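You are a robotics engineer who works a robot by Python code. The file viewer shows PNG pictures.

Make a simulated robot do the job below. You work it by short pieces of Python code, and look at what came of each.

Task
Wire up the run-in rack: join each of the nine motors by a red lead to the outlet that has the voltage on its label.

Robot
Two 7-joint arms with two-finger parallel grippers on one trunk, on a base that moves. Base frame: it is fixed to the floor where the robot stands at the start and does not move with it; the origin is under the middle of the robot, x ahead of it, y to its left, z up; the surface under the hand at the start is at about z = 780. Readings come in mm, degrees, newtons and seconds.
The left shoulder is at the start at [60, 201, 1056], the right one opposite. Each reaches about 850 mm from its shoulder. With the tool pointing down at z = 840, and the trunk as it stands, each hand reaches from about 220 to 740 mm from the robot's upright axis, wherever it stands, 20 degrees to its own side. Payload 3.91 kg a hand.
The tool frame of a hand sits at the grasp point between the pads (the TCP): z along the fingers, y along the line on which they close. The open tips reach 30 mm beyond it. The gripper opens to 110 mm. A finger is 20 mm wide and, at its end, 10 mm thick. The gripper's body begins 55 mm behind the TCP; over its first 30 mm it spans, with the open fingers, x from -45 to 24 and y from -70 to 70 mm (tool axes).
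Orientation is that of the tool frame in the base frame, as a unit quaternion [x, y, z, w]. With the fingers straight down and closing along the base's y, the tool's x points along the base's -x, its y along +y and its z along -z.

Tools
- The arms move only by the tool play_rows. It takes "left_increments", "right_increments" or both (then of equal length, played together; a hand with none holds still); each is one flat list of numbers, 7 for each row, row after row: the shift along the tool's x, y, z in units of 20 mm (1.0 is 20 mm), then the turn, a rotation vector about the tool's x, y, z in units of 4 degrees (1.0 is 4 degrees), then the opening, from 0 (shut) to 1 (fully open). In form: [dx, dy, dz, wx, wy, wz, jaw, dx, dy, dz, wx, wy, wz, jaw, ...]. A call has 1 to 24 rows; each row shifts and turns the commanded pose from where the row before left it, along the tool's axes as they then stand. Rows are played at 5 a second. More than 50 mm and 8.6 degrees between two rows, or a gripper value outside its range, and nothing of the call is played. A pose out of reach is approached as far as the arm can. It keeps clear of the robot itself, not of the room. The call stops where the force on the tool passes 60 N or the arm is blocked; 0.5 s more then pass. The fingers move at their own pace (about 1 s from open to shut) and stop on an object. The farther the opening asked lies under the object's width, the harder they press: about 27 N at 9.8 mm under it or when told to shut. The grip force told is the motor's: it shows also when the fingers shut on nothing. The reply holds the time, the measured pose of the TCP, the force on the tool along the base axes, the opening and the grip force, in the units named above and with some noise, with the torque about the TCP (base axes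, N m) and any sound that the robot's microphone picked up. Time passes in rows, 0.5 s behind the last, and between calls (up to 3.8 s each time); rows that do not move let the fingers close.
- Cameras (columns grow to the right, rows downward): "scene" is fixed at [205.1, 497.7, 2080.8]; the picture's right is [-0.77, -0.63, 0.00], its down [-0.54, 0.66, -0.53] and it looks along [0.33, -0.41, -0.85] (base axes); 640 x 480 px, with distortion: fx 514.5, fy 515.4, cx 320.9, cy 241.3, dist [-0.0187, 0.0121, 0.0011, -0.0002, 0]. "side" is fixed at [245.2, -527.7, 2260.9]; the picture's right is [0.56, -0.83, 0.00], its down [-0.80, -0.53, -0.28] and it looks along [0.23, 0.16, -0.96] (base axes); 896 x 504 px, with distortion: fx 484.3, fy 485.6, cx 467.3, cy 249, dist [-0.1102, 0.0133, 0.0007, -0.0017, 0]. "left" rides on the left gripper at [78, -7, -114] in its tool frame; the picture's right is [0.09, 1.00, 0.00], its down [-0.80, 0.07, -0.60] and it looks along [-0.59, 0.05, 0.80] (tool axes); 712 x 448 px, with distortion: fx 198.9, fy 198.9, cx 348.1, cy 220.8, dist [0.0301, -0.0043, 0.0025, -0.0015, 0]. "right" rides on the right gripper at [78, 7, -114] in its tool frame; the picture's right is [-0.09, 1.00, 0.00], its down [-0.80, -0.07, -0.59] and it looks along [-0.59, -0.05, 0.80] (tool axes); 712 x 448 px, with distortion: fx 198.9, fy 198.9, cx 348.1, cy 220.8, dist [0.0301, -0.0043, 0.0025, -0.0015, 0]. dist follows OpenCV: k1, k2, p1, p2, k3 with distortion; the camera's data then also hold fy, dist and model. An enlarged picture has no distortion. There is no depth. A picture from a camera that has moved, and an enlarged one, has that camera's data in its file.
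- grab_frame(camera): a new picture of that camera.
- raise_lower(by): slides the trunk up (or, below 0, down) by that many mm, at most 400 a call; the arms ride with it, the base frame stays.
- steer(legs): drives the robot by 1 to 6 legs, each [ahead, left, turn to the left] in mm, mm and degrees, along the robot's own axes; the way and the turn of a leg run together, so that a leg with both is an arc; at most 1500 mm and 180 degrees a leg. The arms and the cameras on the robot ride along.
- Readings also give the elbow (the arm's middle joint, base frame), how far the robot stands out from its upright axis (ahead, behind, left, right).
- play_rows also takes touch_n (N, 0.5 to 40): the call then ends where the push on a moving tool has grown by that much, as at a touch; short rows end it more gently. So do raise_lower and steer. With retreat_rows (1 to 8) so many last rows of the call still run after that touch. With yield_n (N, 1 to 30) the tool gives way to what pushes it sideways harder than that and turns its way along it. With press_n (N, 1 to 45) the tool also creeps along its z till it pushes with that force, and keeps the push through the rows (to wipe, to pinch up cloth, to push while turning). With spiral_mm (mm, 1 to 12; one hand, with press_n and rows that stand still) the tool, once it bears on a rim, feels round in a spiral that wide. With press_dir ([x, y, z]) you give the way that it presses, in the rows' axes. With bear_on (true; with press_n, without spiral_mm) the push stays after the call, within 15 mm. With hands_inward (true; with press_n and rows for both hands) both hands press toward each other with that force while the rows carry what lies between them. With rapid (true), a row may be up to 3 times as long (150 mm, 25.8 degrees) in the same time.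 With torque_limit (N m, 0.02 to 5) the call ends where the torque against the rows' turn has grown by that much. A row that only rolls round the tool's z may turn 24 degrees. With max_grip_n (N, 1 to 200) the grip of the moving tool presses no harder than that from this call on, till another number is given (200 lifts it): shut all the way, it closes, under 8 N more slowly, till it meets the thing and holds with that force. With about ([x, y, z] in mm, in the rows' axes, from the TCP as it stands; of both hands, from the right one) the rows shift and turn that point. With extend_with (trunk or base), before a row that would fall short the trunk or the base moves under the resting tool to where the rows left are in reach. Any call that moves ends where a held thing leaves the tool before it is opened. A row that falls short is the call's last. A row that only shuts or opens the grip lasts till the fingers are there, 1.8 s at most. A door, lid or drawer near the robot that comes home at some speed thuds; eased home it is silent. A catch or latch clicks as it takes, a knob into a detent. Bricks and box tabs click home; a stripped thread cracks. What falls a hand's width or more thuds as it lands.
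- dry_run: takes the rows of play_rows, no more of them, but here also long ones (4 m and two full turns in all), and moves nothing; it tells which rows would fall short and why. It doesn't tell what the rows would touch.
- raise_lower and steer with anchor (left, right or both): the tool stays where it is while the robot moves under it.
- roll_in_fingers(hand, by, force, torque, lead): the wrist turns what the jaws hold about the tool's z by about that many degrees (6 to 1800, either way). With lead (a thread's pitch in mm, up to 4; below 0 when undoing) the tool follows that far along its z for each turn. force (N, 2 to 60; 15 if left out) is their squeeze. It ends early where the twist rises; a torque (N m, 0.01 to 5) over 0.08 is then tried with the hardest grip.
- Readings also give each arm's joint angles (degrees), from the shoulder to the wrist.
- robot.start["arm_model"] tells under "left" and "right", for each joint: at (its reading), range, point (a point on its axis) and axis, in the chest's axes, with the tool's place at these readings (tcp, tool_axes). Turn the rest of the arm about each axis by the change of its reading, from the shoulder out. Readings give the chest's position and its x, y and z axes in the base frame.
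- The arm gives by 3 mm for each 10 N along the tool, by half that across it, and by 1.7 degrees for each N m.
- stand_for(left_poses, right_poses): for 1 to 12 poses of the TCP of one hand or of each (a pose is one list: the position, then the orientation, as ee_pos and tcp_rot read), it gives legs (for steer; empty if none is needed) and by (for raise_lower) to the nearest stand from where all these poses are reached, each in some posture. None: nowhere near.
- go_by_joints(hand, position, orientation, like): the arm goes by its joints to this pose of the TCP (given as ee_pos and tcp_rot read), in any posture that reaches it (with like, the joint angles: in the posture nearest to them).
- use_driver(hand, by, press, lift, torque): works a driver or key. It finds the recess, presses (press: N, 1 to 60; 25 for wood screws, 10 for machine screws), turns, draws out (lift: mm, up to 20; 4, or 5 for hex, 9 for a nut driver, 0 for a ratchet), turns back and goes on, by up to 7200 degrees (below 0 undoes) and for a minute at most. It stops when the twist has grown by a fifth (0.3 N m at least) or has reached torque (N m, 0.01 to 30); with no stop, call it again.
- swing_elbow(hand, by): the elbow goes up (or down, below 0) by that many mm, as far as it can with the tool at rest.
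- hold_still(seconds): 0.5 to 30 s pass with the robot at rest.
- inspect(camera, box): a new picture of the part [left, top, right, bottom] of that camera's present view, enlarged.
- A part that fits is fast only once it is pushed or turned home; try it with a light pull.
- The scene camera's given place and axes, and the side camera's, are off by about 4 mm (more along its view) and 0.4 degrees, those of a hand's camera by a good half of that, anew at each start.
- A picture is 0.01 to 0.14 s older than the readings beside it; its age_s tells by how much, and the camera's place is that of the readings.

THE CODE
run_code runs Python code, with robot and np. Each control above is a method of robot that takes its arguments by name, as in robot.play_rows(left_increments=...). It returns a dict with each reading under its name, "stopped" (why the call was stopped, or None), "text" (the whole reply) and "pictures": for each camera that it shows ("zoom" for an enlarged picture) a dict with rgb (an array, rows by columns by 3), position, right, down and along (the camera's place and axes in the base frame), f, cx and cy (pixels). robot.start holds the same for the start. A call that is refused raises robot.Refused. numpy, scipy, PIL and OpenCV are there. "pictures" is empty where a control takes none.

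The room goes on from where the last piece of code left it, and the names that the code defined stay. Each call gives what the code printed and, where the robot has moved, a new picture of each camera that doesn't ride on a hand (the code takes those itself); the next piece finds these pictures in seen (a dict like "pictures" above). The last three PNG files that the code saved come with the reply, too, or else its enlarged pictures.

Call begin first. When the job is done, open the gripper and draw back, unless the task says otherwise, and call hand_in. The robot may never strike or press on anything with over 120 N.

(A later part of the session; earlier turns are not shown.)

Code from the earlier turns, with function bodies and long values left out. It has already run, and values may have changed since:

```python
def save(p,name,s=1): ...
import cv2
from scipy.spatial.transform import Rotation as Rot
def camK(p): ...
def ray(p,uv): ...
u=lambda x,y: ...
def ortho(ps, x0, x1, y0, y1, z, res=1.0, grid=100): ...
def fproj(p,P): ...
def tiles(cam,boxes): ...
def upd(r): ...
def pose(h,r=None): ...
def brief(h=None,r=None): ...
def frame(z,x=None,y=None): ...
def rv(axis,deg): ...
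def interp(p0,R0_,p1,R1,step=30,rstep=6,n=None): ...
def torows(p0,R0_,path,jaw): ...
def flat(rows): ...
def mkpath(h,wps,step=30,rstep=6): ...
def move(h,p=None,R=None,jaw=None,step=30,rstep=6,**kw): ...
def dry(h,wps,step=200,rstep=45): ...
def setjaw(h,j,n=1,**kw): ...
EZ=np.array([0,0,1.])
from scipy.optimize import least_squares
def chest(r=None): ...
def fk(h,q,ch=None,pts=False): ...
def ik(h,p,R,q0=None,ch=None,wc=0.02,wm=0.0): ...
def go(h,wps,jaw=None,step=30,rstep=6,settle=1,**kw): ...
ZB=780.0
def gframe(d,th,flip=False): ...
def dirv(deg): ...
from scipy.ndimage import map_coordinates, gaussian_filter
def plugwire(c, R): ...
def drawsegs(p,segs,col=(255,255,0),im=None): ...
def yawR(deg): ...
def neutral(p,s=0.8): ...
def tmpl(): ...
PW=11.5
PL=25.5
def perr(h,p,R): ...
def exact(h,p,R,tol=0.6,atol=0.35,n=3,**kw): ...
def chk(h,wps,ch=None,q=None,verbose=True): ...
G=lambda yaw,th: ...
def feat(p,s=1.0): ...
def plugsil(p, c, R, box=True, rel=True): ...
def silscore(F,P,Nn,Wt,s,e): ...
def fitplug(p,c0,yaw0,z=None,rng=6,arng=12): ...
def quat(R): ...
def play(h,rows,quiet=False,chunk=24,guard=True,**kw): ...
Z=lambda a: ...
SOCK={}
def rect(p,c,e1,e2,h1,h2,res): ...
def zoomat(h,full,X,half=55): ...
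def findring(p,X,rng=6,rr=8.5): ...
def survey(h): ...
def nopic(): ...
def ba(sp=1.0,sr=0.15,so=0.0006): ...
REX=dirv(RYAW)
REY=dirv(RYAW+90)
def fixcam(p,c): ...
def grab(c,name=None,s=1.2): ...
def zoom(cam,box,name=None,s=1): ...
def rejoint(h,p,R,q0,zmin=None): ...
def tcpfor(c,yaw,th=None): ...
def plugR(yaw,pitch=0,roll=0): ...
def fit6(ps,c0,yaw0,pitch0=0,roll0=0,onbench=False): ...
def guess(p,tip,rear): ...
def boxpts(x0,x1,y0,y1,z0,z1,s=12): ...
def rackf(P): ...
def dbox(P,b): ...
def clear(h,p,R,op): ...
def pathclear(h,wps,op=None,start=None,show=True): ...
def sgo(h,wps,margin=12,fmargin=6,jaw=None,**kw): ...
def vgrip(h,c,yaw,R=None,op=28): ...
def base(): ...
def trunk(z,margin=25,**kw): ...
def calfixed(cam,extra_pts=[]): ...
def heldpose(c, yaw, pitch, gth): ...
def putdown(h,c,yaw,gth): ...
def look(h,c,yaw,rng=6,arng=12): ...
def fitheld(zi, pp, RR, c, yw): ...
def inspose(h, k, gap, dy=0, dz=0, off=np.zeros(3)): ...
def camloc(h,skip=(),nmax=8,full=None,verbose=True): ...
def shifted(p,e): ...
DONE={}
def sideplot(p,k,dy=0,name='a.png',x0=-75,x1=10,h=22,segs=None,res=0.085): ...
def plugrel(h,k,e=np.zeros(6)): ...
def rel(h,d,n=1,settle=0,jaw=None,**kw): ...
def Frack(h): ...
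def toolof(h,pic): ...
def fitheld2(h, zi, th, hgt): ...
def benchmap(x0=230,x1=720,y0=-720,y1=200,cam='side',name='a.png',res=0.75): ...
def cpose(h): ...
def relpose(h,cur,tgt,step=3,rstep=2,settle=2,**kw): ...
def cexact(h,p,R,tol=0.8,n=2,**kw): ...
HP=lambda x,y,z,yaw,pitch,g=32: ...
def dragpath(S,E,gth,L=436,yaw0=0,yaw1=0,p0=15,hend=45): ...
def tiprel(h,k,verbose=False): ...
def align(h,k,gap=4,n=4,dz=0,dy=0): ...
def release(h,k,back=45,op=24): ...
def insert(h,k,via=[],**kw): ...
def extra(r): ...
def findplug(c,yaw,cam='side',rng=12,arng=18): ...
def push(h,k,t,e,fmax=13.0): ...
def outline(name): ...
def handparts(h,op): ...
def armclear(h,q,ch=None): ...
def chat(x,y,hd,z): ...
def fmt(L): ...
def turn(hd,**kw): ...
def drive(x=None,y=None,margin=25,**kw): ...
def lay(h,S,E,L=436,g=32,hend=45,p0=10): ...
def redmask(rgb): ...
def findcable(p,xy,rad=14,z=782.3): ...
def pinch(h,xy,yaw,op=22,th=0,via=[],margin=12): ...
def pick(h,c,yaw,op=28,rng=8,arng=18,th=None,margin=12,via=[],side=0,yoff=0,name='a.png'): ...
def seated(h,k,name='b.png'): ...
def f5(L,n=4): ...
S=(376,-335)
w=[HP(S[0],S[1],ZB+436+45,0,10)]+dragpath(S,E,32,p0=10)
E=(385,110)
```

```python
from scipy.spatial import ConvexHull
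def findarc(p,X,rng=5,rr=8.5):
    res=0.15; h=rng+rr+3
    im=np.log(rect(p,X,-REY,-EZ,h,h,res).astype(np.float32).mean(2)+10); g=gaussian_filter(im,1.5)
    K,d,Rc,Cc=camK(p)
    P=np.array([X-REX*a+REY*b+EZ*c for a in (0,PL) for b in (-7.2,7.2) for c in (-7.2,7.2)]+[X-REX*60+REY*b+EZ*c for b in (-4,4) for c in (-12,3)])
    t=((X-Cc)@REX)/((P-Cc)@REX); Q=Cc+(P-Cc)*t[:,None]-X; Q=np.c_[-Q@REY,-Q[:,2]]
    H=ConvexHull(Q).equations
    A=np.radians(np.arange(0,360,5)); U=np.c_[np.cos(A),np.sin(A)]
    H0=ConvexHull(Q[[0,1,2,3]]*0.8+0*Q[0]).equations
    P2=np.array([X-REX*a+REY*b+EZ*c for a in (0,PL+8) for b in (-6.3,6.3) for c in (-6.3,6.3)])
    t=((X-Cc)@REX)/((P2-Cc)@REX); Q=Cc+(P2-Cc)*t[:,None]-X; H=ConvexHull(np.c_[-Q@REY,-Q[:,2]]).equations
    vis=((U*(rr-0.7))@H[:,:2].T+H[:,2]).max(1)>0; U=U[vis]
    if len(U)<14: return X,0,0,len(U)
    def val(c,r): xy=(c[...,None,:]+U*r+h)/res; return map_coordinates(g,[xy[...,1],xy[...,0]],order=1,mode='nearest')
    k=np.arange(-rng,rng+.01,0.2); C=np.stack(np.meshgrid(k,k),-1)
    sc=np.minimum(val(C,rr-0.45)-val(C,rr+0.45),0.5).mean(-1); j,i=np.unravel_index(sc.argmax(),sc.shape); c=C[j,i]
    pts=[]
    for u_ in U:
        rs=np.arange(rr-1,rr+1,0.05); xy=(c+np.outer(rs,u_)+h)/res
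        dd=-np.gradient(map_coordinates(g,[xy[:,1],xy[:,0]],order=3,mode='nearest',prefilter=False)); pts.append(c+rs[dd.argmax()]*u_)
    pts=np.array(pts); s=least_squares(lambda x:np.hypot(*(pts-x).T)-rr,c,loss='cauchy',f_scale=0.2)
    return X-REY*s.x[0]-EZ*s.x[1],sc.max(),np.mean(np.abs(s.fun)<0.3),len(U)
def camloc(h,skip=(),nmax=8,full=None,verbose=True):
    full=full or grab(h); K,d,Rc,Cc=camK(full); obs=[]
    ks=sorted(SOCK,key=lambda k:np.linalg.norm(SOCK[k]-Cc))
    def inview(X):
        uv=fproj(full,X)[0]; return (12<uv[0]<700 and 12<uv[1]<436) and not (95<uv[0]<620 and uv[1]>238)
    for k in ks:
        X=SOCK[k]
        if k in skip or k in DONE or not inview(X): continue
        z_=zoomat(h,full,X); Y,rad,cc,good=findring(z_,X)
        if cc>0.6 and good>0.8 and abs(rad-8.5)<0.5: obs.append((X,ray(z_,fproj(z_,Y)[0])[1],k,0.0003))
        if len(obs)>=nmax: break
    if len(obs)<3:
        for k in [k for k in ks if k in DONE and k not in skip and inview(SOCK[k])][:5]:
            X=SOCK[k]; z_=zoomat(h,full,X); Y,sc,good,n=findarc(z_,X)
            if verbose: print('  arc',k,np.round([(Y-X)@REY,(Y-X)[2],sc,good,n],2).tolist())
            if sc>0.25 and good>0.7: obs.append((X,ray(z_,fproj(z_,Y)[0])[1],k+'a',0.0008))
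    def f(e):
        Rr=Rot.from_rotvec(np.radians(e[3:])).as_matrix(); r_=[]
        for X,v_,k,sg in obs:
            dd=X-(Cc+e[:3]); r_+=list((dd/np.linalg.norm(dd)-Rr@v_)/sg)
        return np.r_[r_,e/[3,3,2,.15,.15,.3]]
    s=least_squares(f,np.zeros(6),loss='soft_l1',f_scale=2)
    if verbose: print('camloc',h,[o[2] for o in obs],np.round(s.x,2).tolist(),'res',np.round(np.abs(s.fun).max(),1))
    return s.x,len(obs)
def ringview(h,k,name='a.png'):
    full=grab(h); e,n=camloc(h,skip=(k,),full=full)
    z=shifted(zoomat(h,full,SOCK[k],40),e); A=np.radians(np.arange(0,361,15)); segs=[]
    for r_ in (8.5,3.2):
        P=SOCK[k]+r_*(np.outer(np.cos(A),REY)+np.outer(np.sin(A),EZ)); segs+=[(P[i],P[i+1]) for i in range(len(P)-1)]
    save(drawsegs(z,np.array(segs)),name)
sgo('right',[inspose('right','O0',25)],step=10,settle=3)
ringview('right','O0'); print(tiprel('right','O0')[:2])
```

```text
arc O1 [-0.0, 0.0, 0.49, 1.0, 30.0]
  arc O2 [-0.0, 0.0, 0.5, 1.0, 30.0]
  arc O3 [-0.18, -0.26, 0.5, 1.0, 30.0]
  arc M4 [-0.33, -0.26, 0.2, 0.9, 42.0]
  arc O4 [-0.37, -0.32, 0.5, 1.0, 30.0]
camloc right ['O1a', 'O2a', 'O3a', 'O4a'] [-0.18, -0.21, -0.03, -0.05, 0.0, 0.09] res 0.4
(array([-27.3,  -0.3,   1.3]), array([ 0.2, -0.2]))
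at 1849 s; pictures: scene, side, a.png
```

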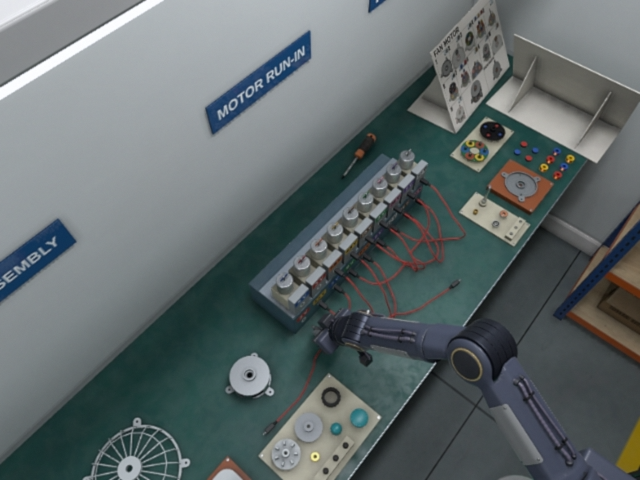

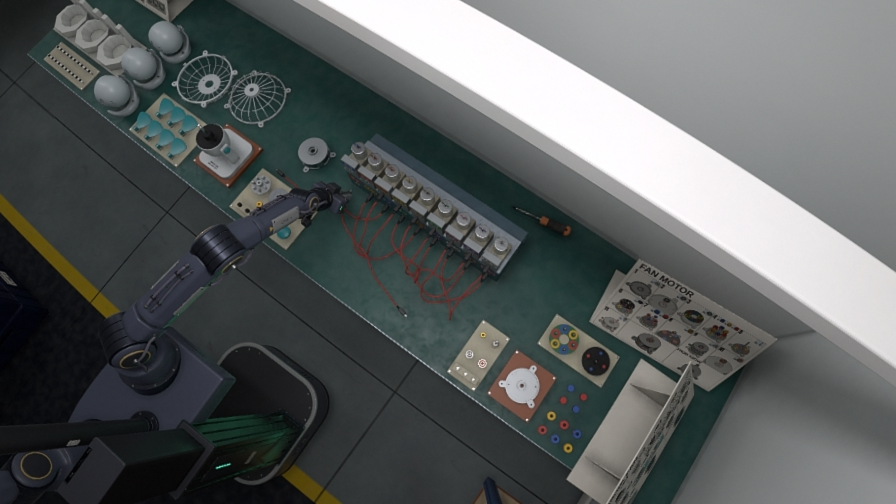

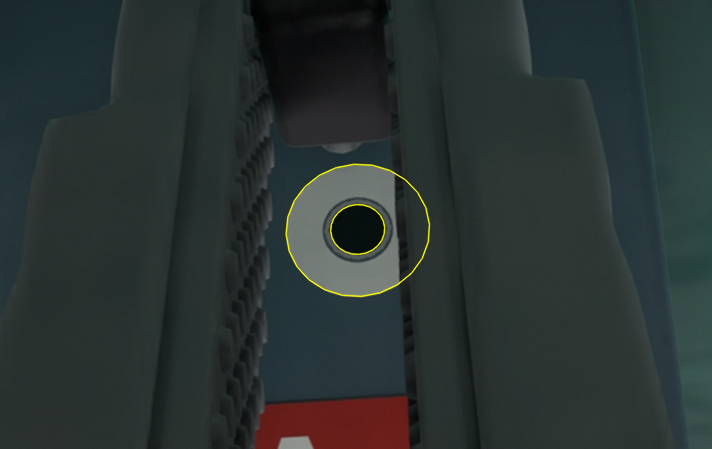

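```python
insert('right','O0'); brief('right')
sgo('right',[([460,118,960],G(0,25)),([400,20,1020],G(-35,25))],chunk=12,step=20); brief('right')
c,yw,s=findplug((335,-215),-102,'side',rng=25)
benchmap(y0=-480,y1=400,name='a.png',cam='side');
```

```text
tip [-10.3   0.4   0.4] ang [-0.2  0.3] rings 4
  tip [-2.7  0.8 -0.3] ang [0.2 0.1] rings 4
  tip [-4.6 -0.3 -0.6] ang [-0.3  0.2] rings 4
  push -0.5:-1,0,0 0.6:-2,-0,-3 1.6:-3,-1,-2 2.4:-4,-0,-1 3.4:-7,-0,-1 3.9:-9,-1,-1 5.4:-10,-1,-1 SNAP 9.0:-7,0,0 10.0:-10,-1,-1 10.0:-12,-1,-1 10.7:-18,-1,0
  pull test [ 1.8 -0.3 -3.6]
right t=1872 p [527.8 118.5 883.6] z [ 0.532 -0.015 -0.847] x [-0.846  0.025 -0.532] F [ 0.2 -0.7 -0.4] open 23.9 grip 0.0 q [113  51  30  63 -38  20  17] stop: None
right t=1876 p [ 401.    18.8 1021. ] z [ 0.343 -0.234 -0.91 ] x [-0.748  0.518 -0.415] F [0.6 0.  0.4] open 23.9 grip 0.1 q [117  22  11  85 -11  31  26] stop: None
  side sees [ 334.5 -222.3  785.8] -105.7 0.67
at 1876 s; pictures: scene, side, b.png, a.png
```

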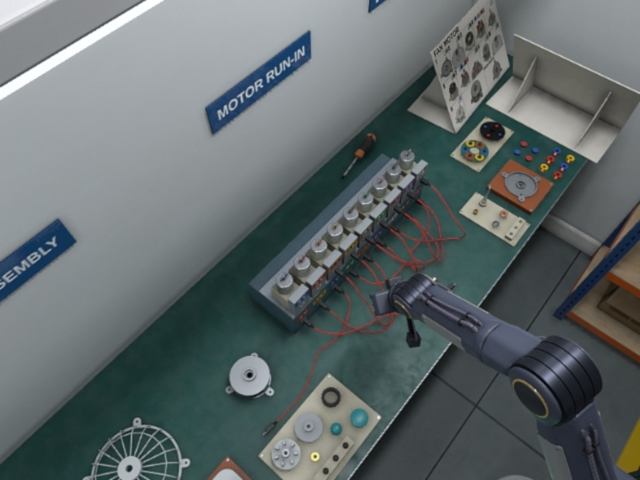

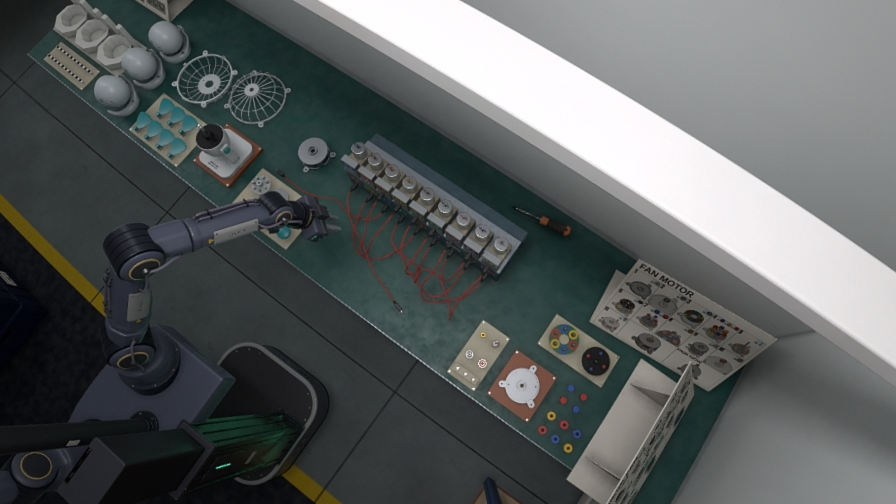

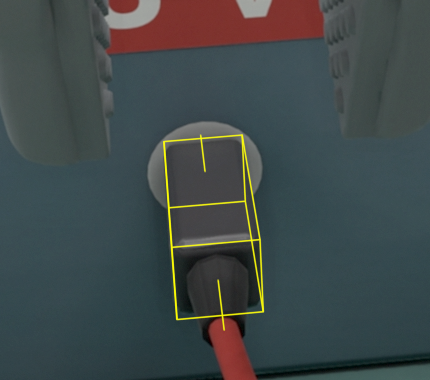

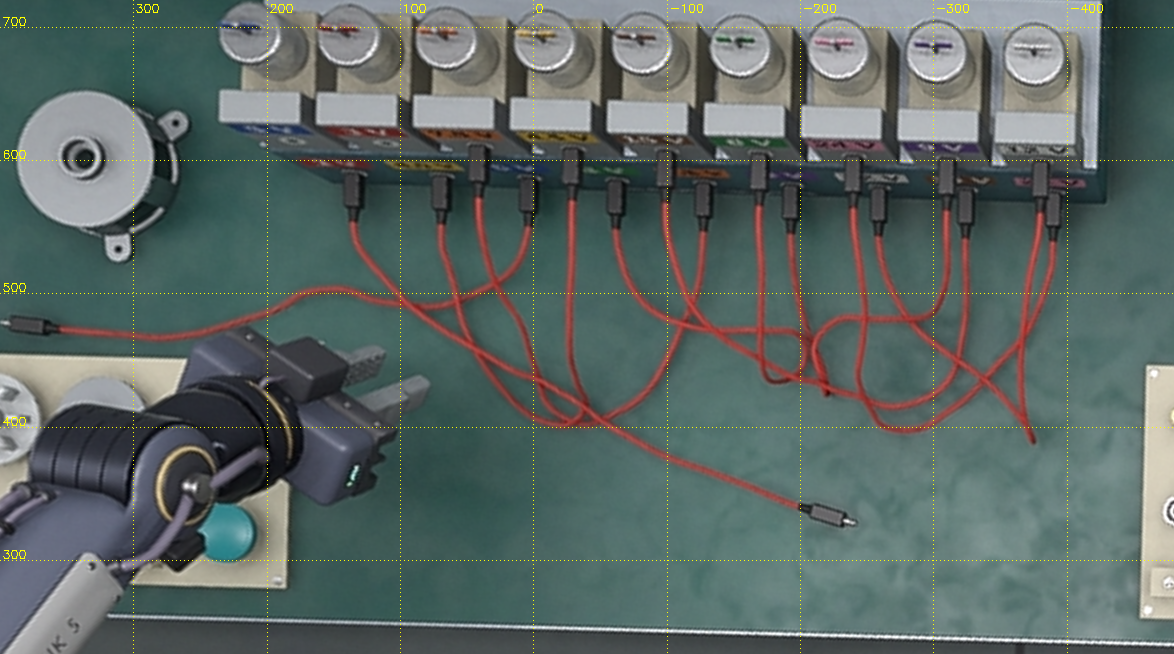

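```python
drive(x=-375,y=-130); brief('right')
c,yw=pick('right',c,yw,rng=5,arng=6,via=[([345,-220,1010],G(-70,28)),([340,-200,950],G(-100,30))])
wps=[HP(333,-200,865,-98,0),HP(330,-130,935,-55,0)]
sgo('right',wps,step=16,rstep=4,chunk=12)
drive(x=-335,y=20); brief('right')
yM=SOCK['M1'][1]
wps=[HP(378,yM-10,958,-12,0),HP(415,yM,950,0,0),HP(470,yM,925,0,0)]
chk('right',wps); sgo('right',wps,step=16,rstep=4,chunk=12); brief('right')
grab('right','b.png');
```

```text
base [-371.8, -122.1, 89.5] 
right t=1878 p [ 353.4 -245.8 1020.8] z [ 0.34  -0.24  -0.909] x [-0.741  0.527 -0.416] F [ 0.6 -0.1  0.6] open 23.9 grip 0.0 q [116  22  10  85 -11  31  27] stop: None
plug [ 333.2 -221.6  785.8] -106.6 0.66
touch tcp z 811.7
opening 10.9 held [ 0.3 -0.  29.5] fit 0.57 [ 0.4 -0. ] q [ 86.  55. -18.  62. -18.  54. 117.]
base [-338.2, 24.6, 89.9] 
right t=1898 p [357.4  25.2 959.9] z [ 0.303 -0.436 -0.847] x [-0.484  0.695 -0.531] F [0.  1.5 0.3] open 10.9 grip 26.7 q [ 70  25 -20  97 -44  30  98] stop: None
margin 18 at 3/6 [111.  23.  22.  98. -31.  10.  24.] end [104.  32.  16.  84. -21.  13.  13.]
right t=1903 p [455.6  51.7 950.8] z [ 0.529 -0.002 -0.849] x [-0.849 -0.001 -0.529] F [-0.4 -0.2 -0.5] open 10.9 grip 27.1 q [110  33  25  84 -37  15  26] stop: None
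at 1903 s; pictures: scene, side, a.png, b.png
```

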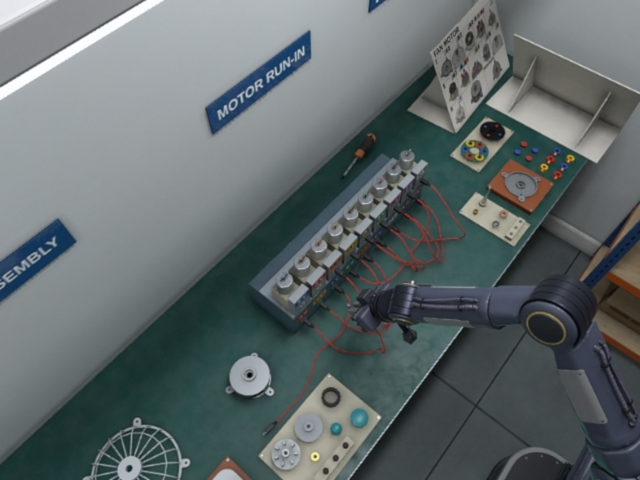

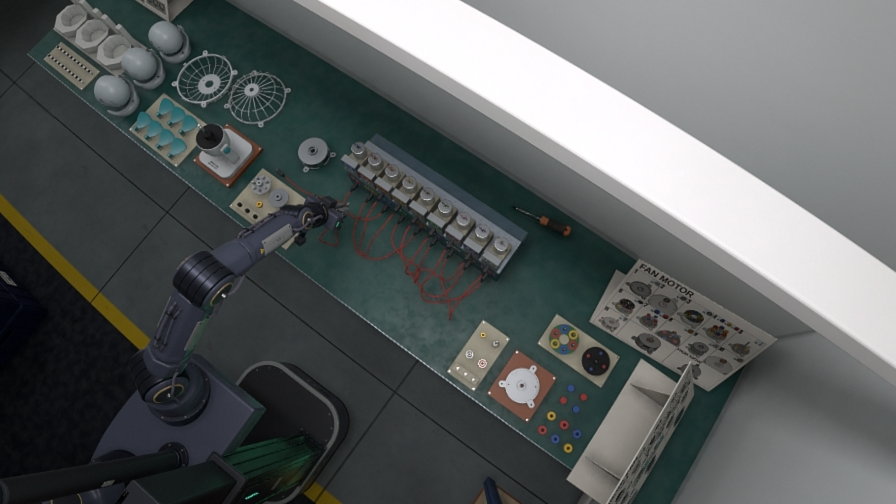

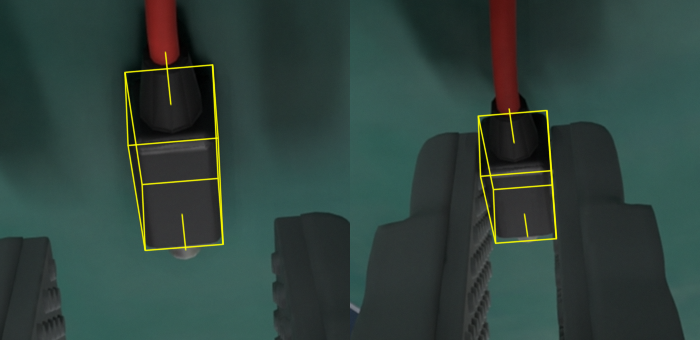

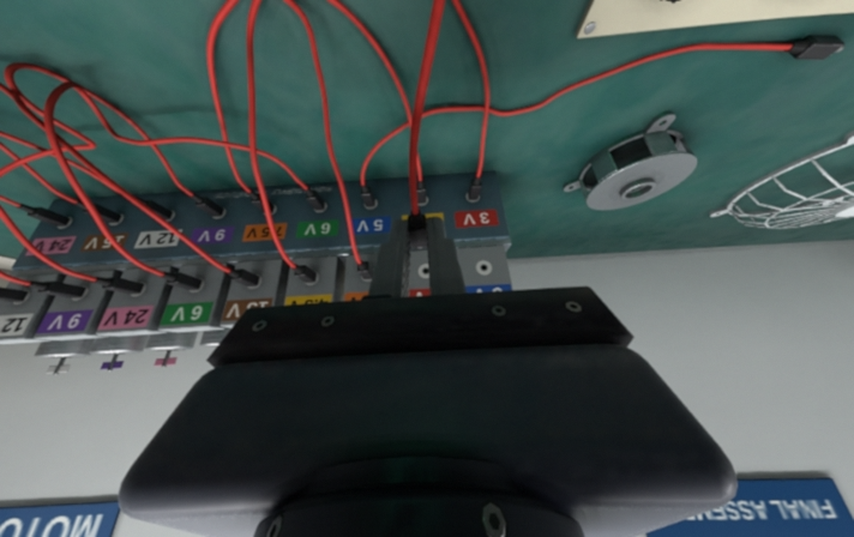

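```python
insert('right','M1'); brief('right')
sgo('right',[([480,yM,1040],G(0,20)),([470,120,1060],G(45,24))],chunk=12); brief('right')
c,yw,s=findplug((475,375),84,'scene')
benchmap(x0=330,x1=680,y0=100,y1=520,name='a.png',cam='scene',res=0.5);
cc=np.r_[c[:2],ZB+PW/2]
for yo in (-6,0,6): print(yo,f5(clear('right',*tcpfor(cc,yw+yo),22)))
```

```text
tip [-9.7  0.7 -0.6] ang [-0.2  0.1] rings 6
  tip [-4.   0.1  0.3] ang [ 0.3 -0. ] rings 5
  push -0.3:0,-0,-2 2.0:-1,1,-2 2.3:-4,1,-2 3.9:-5,-0,-2 4.8:-6,1,-1 5.6:-8,0,-0 7.9:-7,-0,-2 SNAP 9.6:-8,-0,-1 9.3:-11,-2,-2 9.3:-13,0,-2
  pull test [ 2.2 -0.7 -1.4]
right t=1925 p [528.1  53.6 978. ] z [ 0.531 -0.009 -0.848] x [-0.847  0.018 -0.531] F [0.1 0.2 0.1] open 23.9 grip 0.0 q [109  41  31  63 -36  30  20] stop: None
right t=1928 p [ 470.9  122.  1061.5] z [ 0.283  0.289 -0.915] x [-0.647 -0.647 -0.404] F [ 0.9 -0.7  0.2] open 23.9 grip 0.0 q [121  38  58  61 -24  56 -34] stop: None
  scene sees [475.  375.5 785.8] 83.5 0.64
-6 finger/parts plate 2, finger/parts 11, finger/motor ears 22, body/fan motor 27
0 finger/parts plate 3, finger/parts 14, body/fan motor 21, finger/motor ears 23
6 finger/parts plate 4, body/fan motor 16, finger/parts 17, finger/motor ears 23
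at 1928 s; pictures: scene, side, b.png, a.png
```

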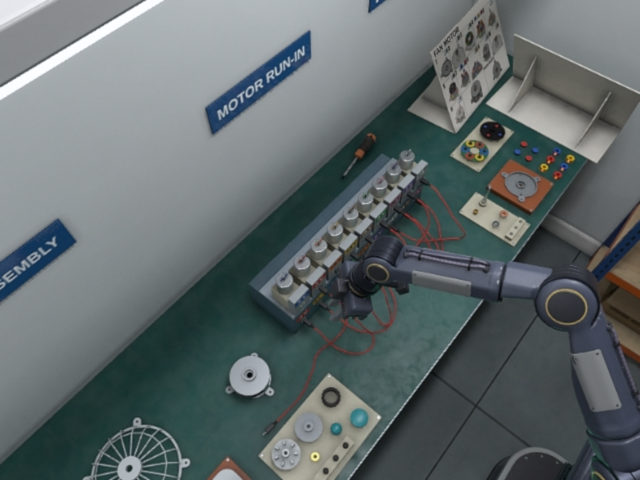

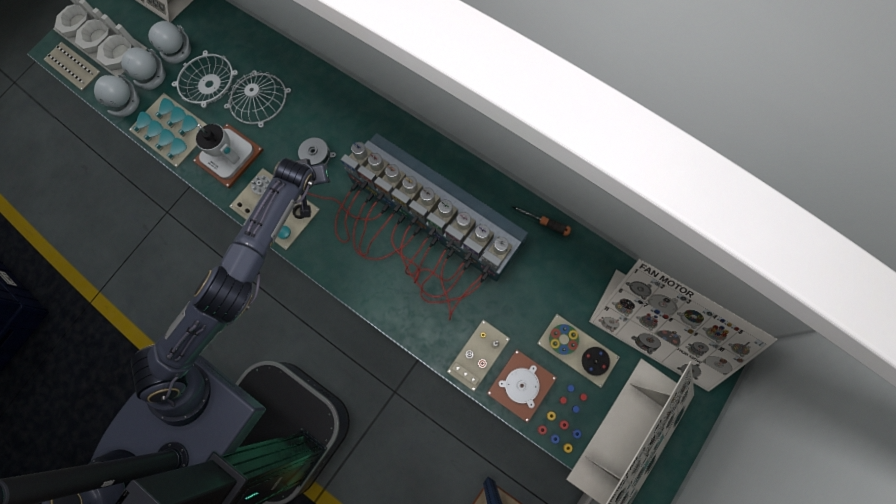

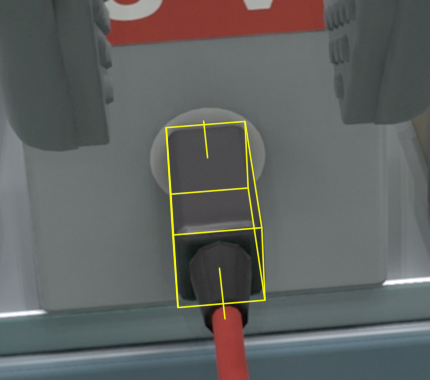

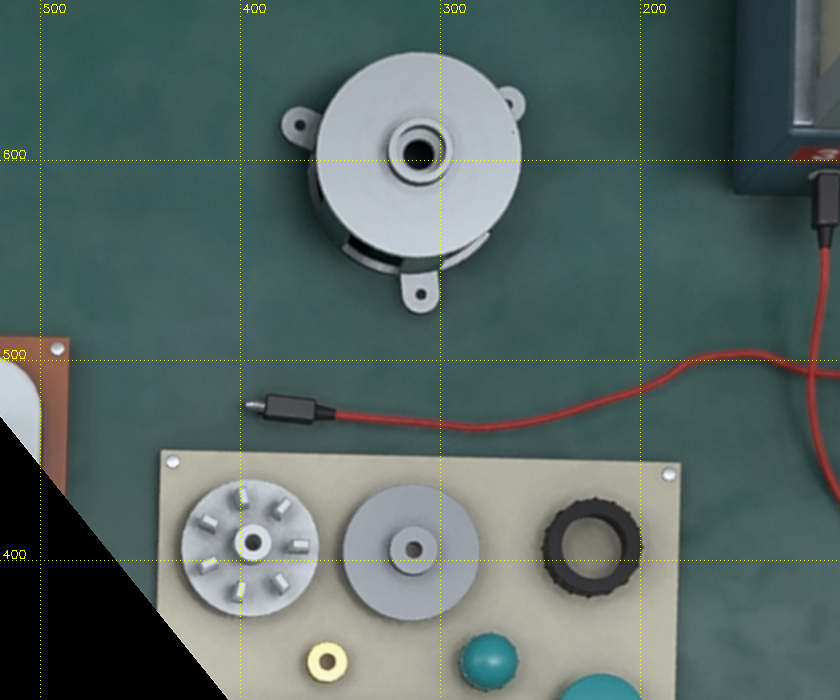

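```python
drive(x=-300,y=130); brief('right')
c,yw=pick('right',c,yw,op=20,rng=3,arng=4,side=-1.5,yoff=3,via=[([480,310,960],G(80,30))])
```

```text
base [-299.9, 128.6, 89.5] 
right t=1929 p [ 510.5  227.6 1061.4] z [ 0.281  0.288 -0.915] x [-0.649 -0.646 -0.403] F [0.5 1.  0.1] open 23.9 grip 0.1 q [121  38  58  61 -24  56 -33] stop: None
plug [476.1 377.3 785.8] 83.5 0.62
touch tcp z 811.2
opening 11.1 held [ 1.   0.  29.1] fit 0.58 [-0.4  0. ] q [104.  69.  59.  52. -31.  50. -74.]
at 1950 s; pictures: scene, side, a.png
```

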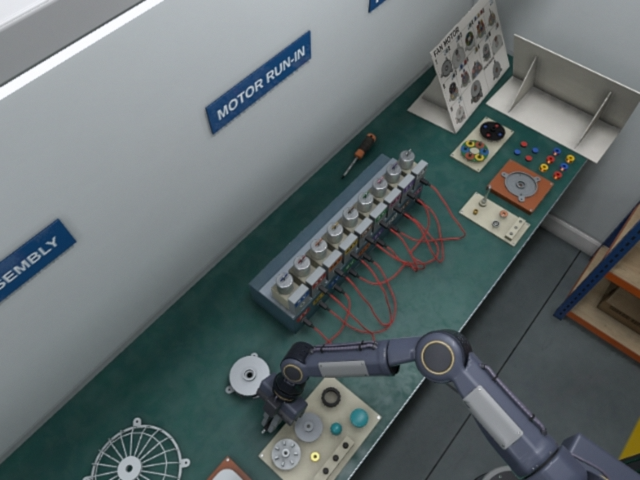

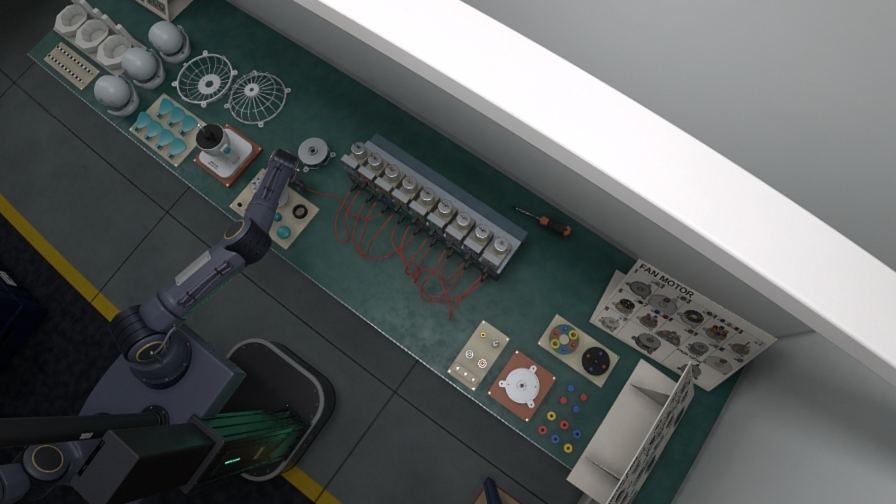

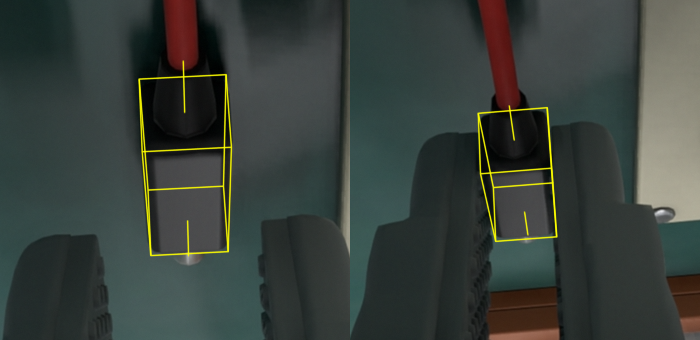

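```python
sgo('right',[HP(477,352,870,84,0),HP(468,285,955,62,0)],step=14,rstep=4,chunk=12)
drive(y=20); brief('right')
yM=SOCK['M0'][1]
wps=[HP(450,yM+25,985,22,0),HP(448,yM+3,965,0,0),HP(482,yM,928,0,0)]
chk('right',wps); sgo('right',wps,step=14,rstep=4,chunk=12); brief('right')
grab('right','b.png'); zoom('scene',[250,250,430,440],'c.png');
```

```text
base [-297.3, 19.1, 89.7] 
right t=1960 p [461.4 162.  979.8] z [ 0.248  0.476 -0.844] x [-0.398 -0.744 -0.536] F [ 0.4 -0.1 -0.7] open 11.1 grip 27.0 q [127  45  64  78 -20  39 -53] stop: None
margin 10 at 0/6 [119.  32.  43.  85.   5.  28. -56.] end [ 72.  29. -17.  91.  16.  10.  -8.]
right t=1965 p [466.2 119.1 953.7] z [ 0.529 -0.003 -0.849] x [-0.849  0.003 -0.529] F [ 0.1 -0.2 -0.8] open 11.1 grip 27.4 q [ 84  28   0  91 -24  10  27] stop: None
at 1965 s; pictures: scene, side, b.png, c.png
```

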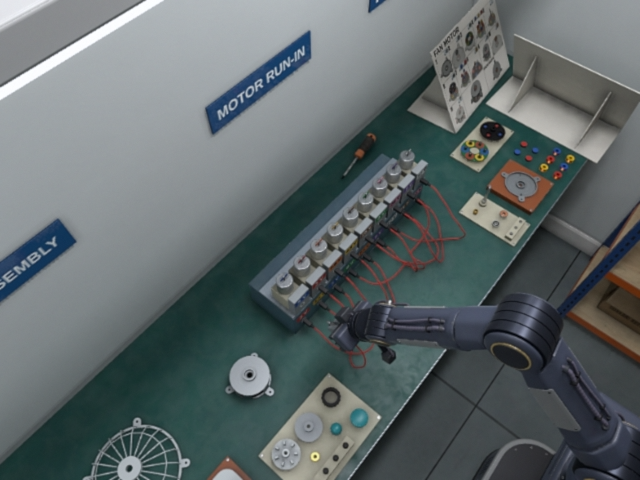

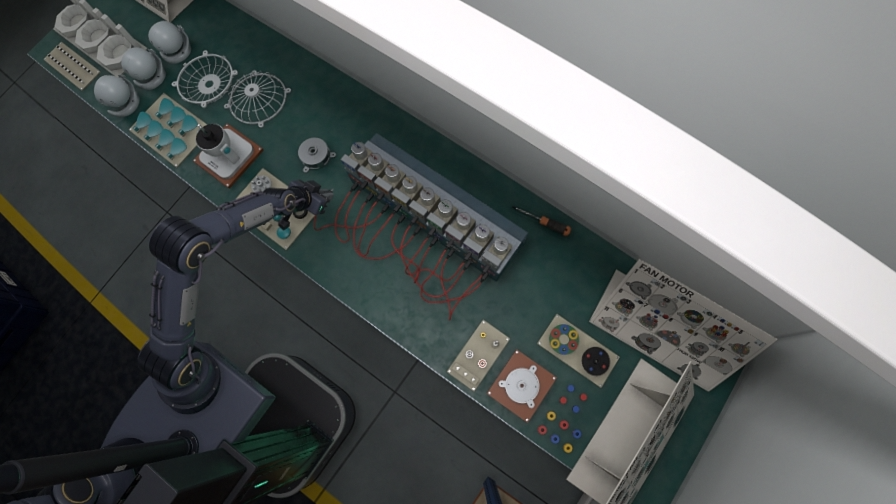

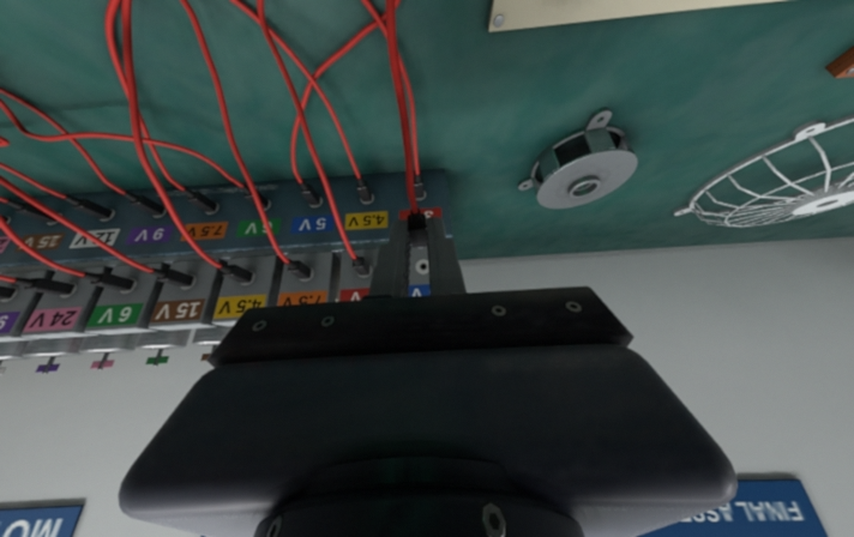

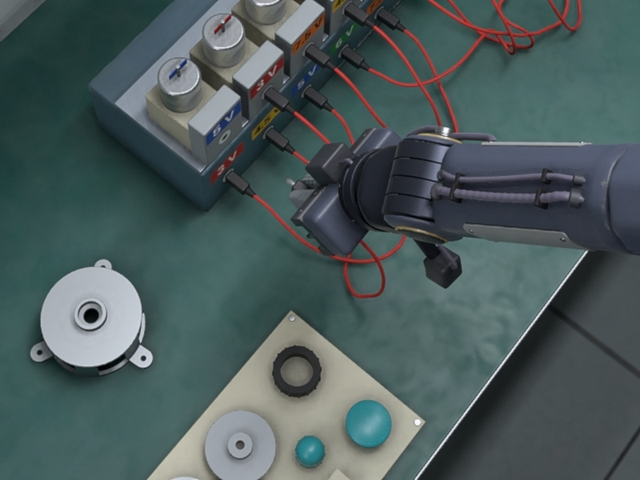

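```python
insert('right','M0'); brief('right')
sgo('right',[([480,yM,1040],G(0,20)),([420,250,1100],G(10,24))],chunk=12); brief('right')
benchmap(x0=230,x1=720,y0=-480,y1=260,name='a.png',cam='side',res=0.65)
benchmap(x0=230,x1=720,y0=-480,y1=260,name='c.png',cam='scene',res=0.65);
```

```text
tip [-9.8 -0.7  1.2] ang [ 0.2 -0. ] rings 5
  tip [-2.8  0.9  0.5] ang [-0.2  0.2] rings 5
  tip [-4.  -0.3 -1. ] ang [ 0.3 -0.2] rings 5
  tip [-3.7 -0.2 -0.3] ang [-0.2  0.1] rings 4
  push -0.9:-1,0,-2 -0.6:-3,2,-4 0.5:-4,1,-4 1.5:-3,-0,-4 4.7:-6,1,-2 4.1:-9,1,-0 3.8:-10,0,-3 6.9:-8,1,-3 SNAP 8.6:-8,1,-2 8.4:-9,1,-2 7.8:-15,0,-2
  pull test [ 2.6  0.7 -4.4]
right t=1991 p [530.5 117.5 978.6] z [ 0.529 -0.018 -0.849] x [-0.848  0.02  -0.529] F [ 0.2  0.1 -0.6] open 23.7 grip 0.2 q [ 88  33   6  74 -21  22  22] stop: None
right t=1994 p [ 417.7  251.8 1100.1] z [ 0.402  0.076 -0.913] x [-0.899 -0.157 -0.409] F [-0.1  0.7 -0.3] open 23.7 grip 0.1 q [ 75  14  12  85 -24  42  27] stop: None
at 1994 s; pictures: scene, side, b.png, a.png, c.png
```

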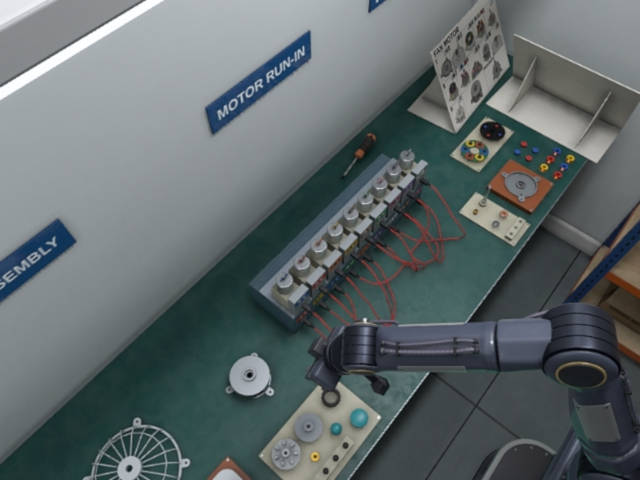

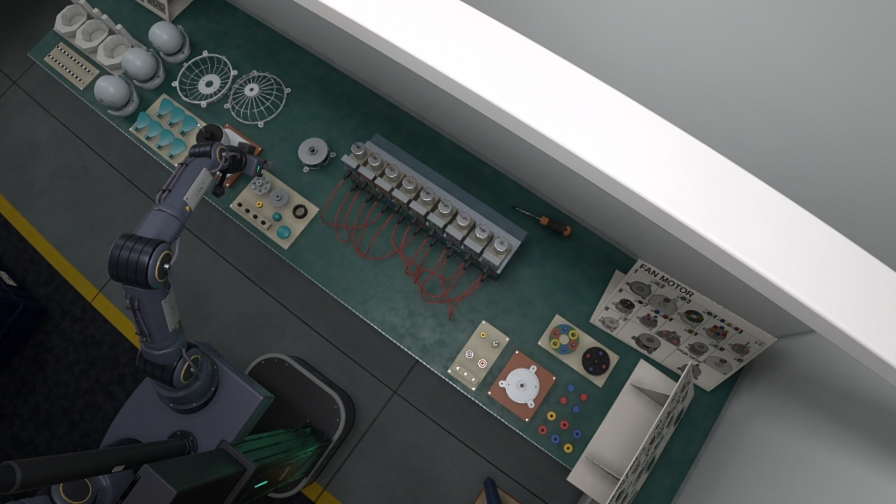

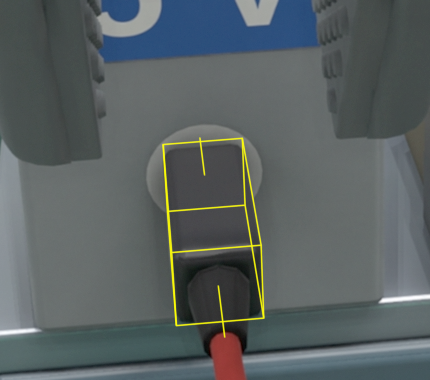

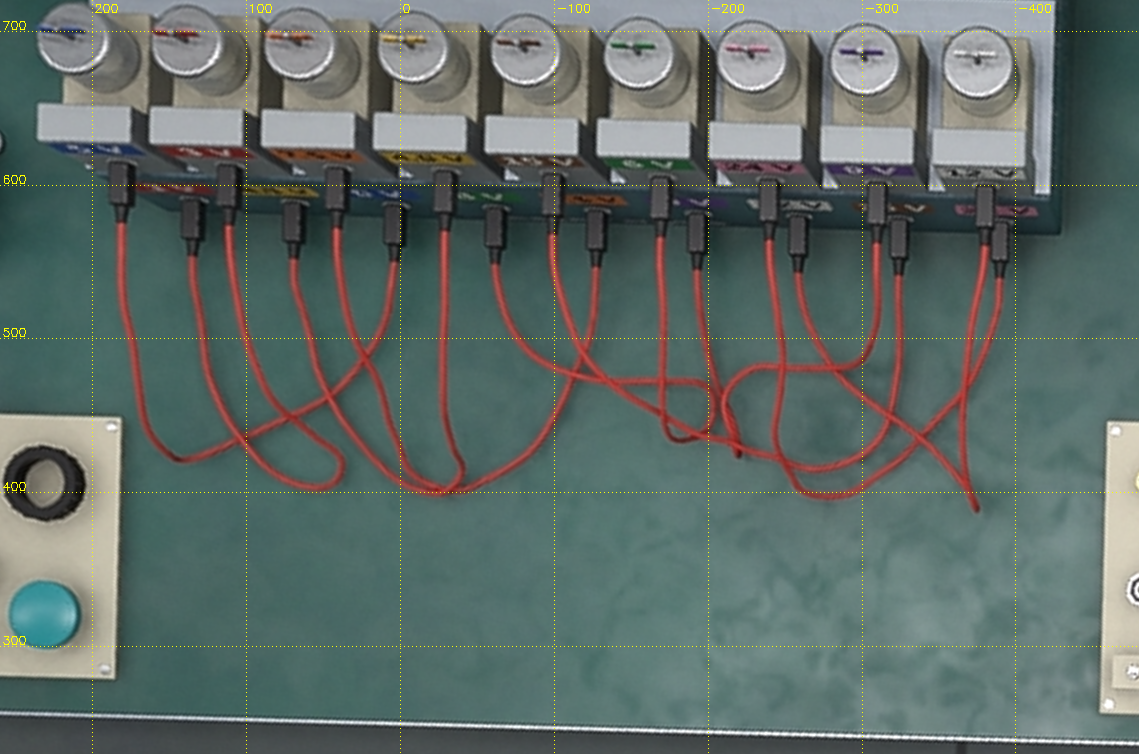

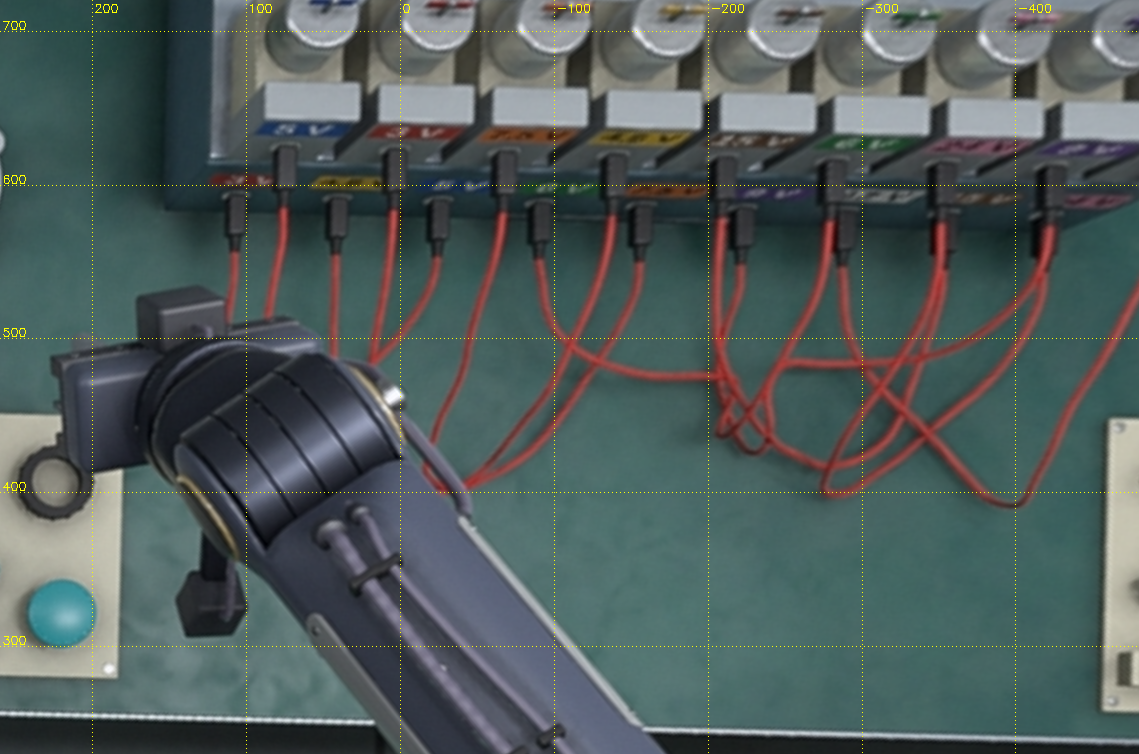

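```python
def plugtiles(h,cols):
    out={}
    full=grab(h); e,n=camloc(h,nmax=6,full=full,verbose=False)
    for j in cols:
        for k in ('M%d'%j,'O%d'%j):
            X=SOCK[k]; z_=zoomat(h,full,X-REX*12,40); Y,sc,good,n_=findarc(z_,X)
            top=Y+EZ*5.5
            im=rect(z_,top-REX*15,-REY,-REX,16,30,0.2)
            im=(255*(im/255.)**0.55).astype(np.uint8).copy()
            for a in (0,PL): 
                r_=int((a-15+30)/0.2); im[r_,:30]=(255,255,0); im[r_,-30:]=(255,255,0)
            cv2.putText(im,k,(2,14),cv2.FONT_HERSHEY_SIMPLEX,0.5,(0,255,255),1)
            out[k]=im; print(k,np.round([(Y-X)@REY,(Y-X)[2],sc,good],2).tolist(),end=' ')
    return out
TI={}
sgo('right',[([520,86,1030],G(0,14))],chunk=12,settle=3); TI.update(plugtiles('right',[0,1]))
sgo('right',[([518,-42,1030],G(0,14))],chunk=12,settle=3); TI.update(plugtiles('right',[2,3]))
grab('right','b.png')
drive(y=-240)
sgo('right',[([515,-170,1030],G(0,14))],chunk=12,settle=3); TI.update(plugtiles('right',[4,5]))
sgo('right',[([512,-330,1030],G(0,14))],chunk=12,settle=3); TI.update(plugtiles('right',[6,7,8]))
grab('right','c.png')
save(np.concatenate([np.concatenate([TI[r+str(j)] for j in range(9)],1) for r in 'MO'],0),'a.png')
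```

```text
M0 [0.78, 1.08, 0.23, 0.82] O0 [0.79, 1.07, 0.5, 1.0] M1 [0.78, 1.15, 0.17, 0.78] O1 [0.8, 1.08, 0.5, 1.0] M2 [0.58, 0.26, 0.28, 1.0] O2 [0.56, 0.48, 0.5, 1.0] M3 [0.68, 0.18, 0.27, 1.0] O3 [0.72, 0.5, 0.5, 1.0] base [-297.7, -238.4, 89.5] 
M4 [0.24, 0.14, 0.27, 0.87] O4 [0.08, -0.56, 0.5, 1.0] M5 [0.02, 0.26, 0.28, 0.84] O5 [-0.18, -0.32, 0.5, 1.0] M6 [0.37, -0.5, 0.28, 1.0] O6 [0.35, -0.47, 0.5, 1.0] M7 [0.39, -0.54, 0.28, 1.0] O7 [0.46, -0.39, 0.42, 0.91] M8 [0.41, -0.56, 0.28, 1.0] O8 [0.53, -0.43, 0.5, 1.0]
at 2004 s; pictures: scene, side, b.png, c.png, a.png
```

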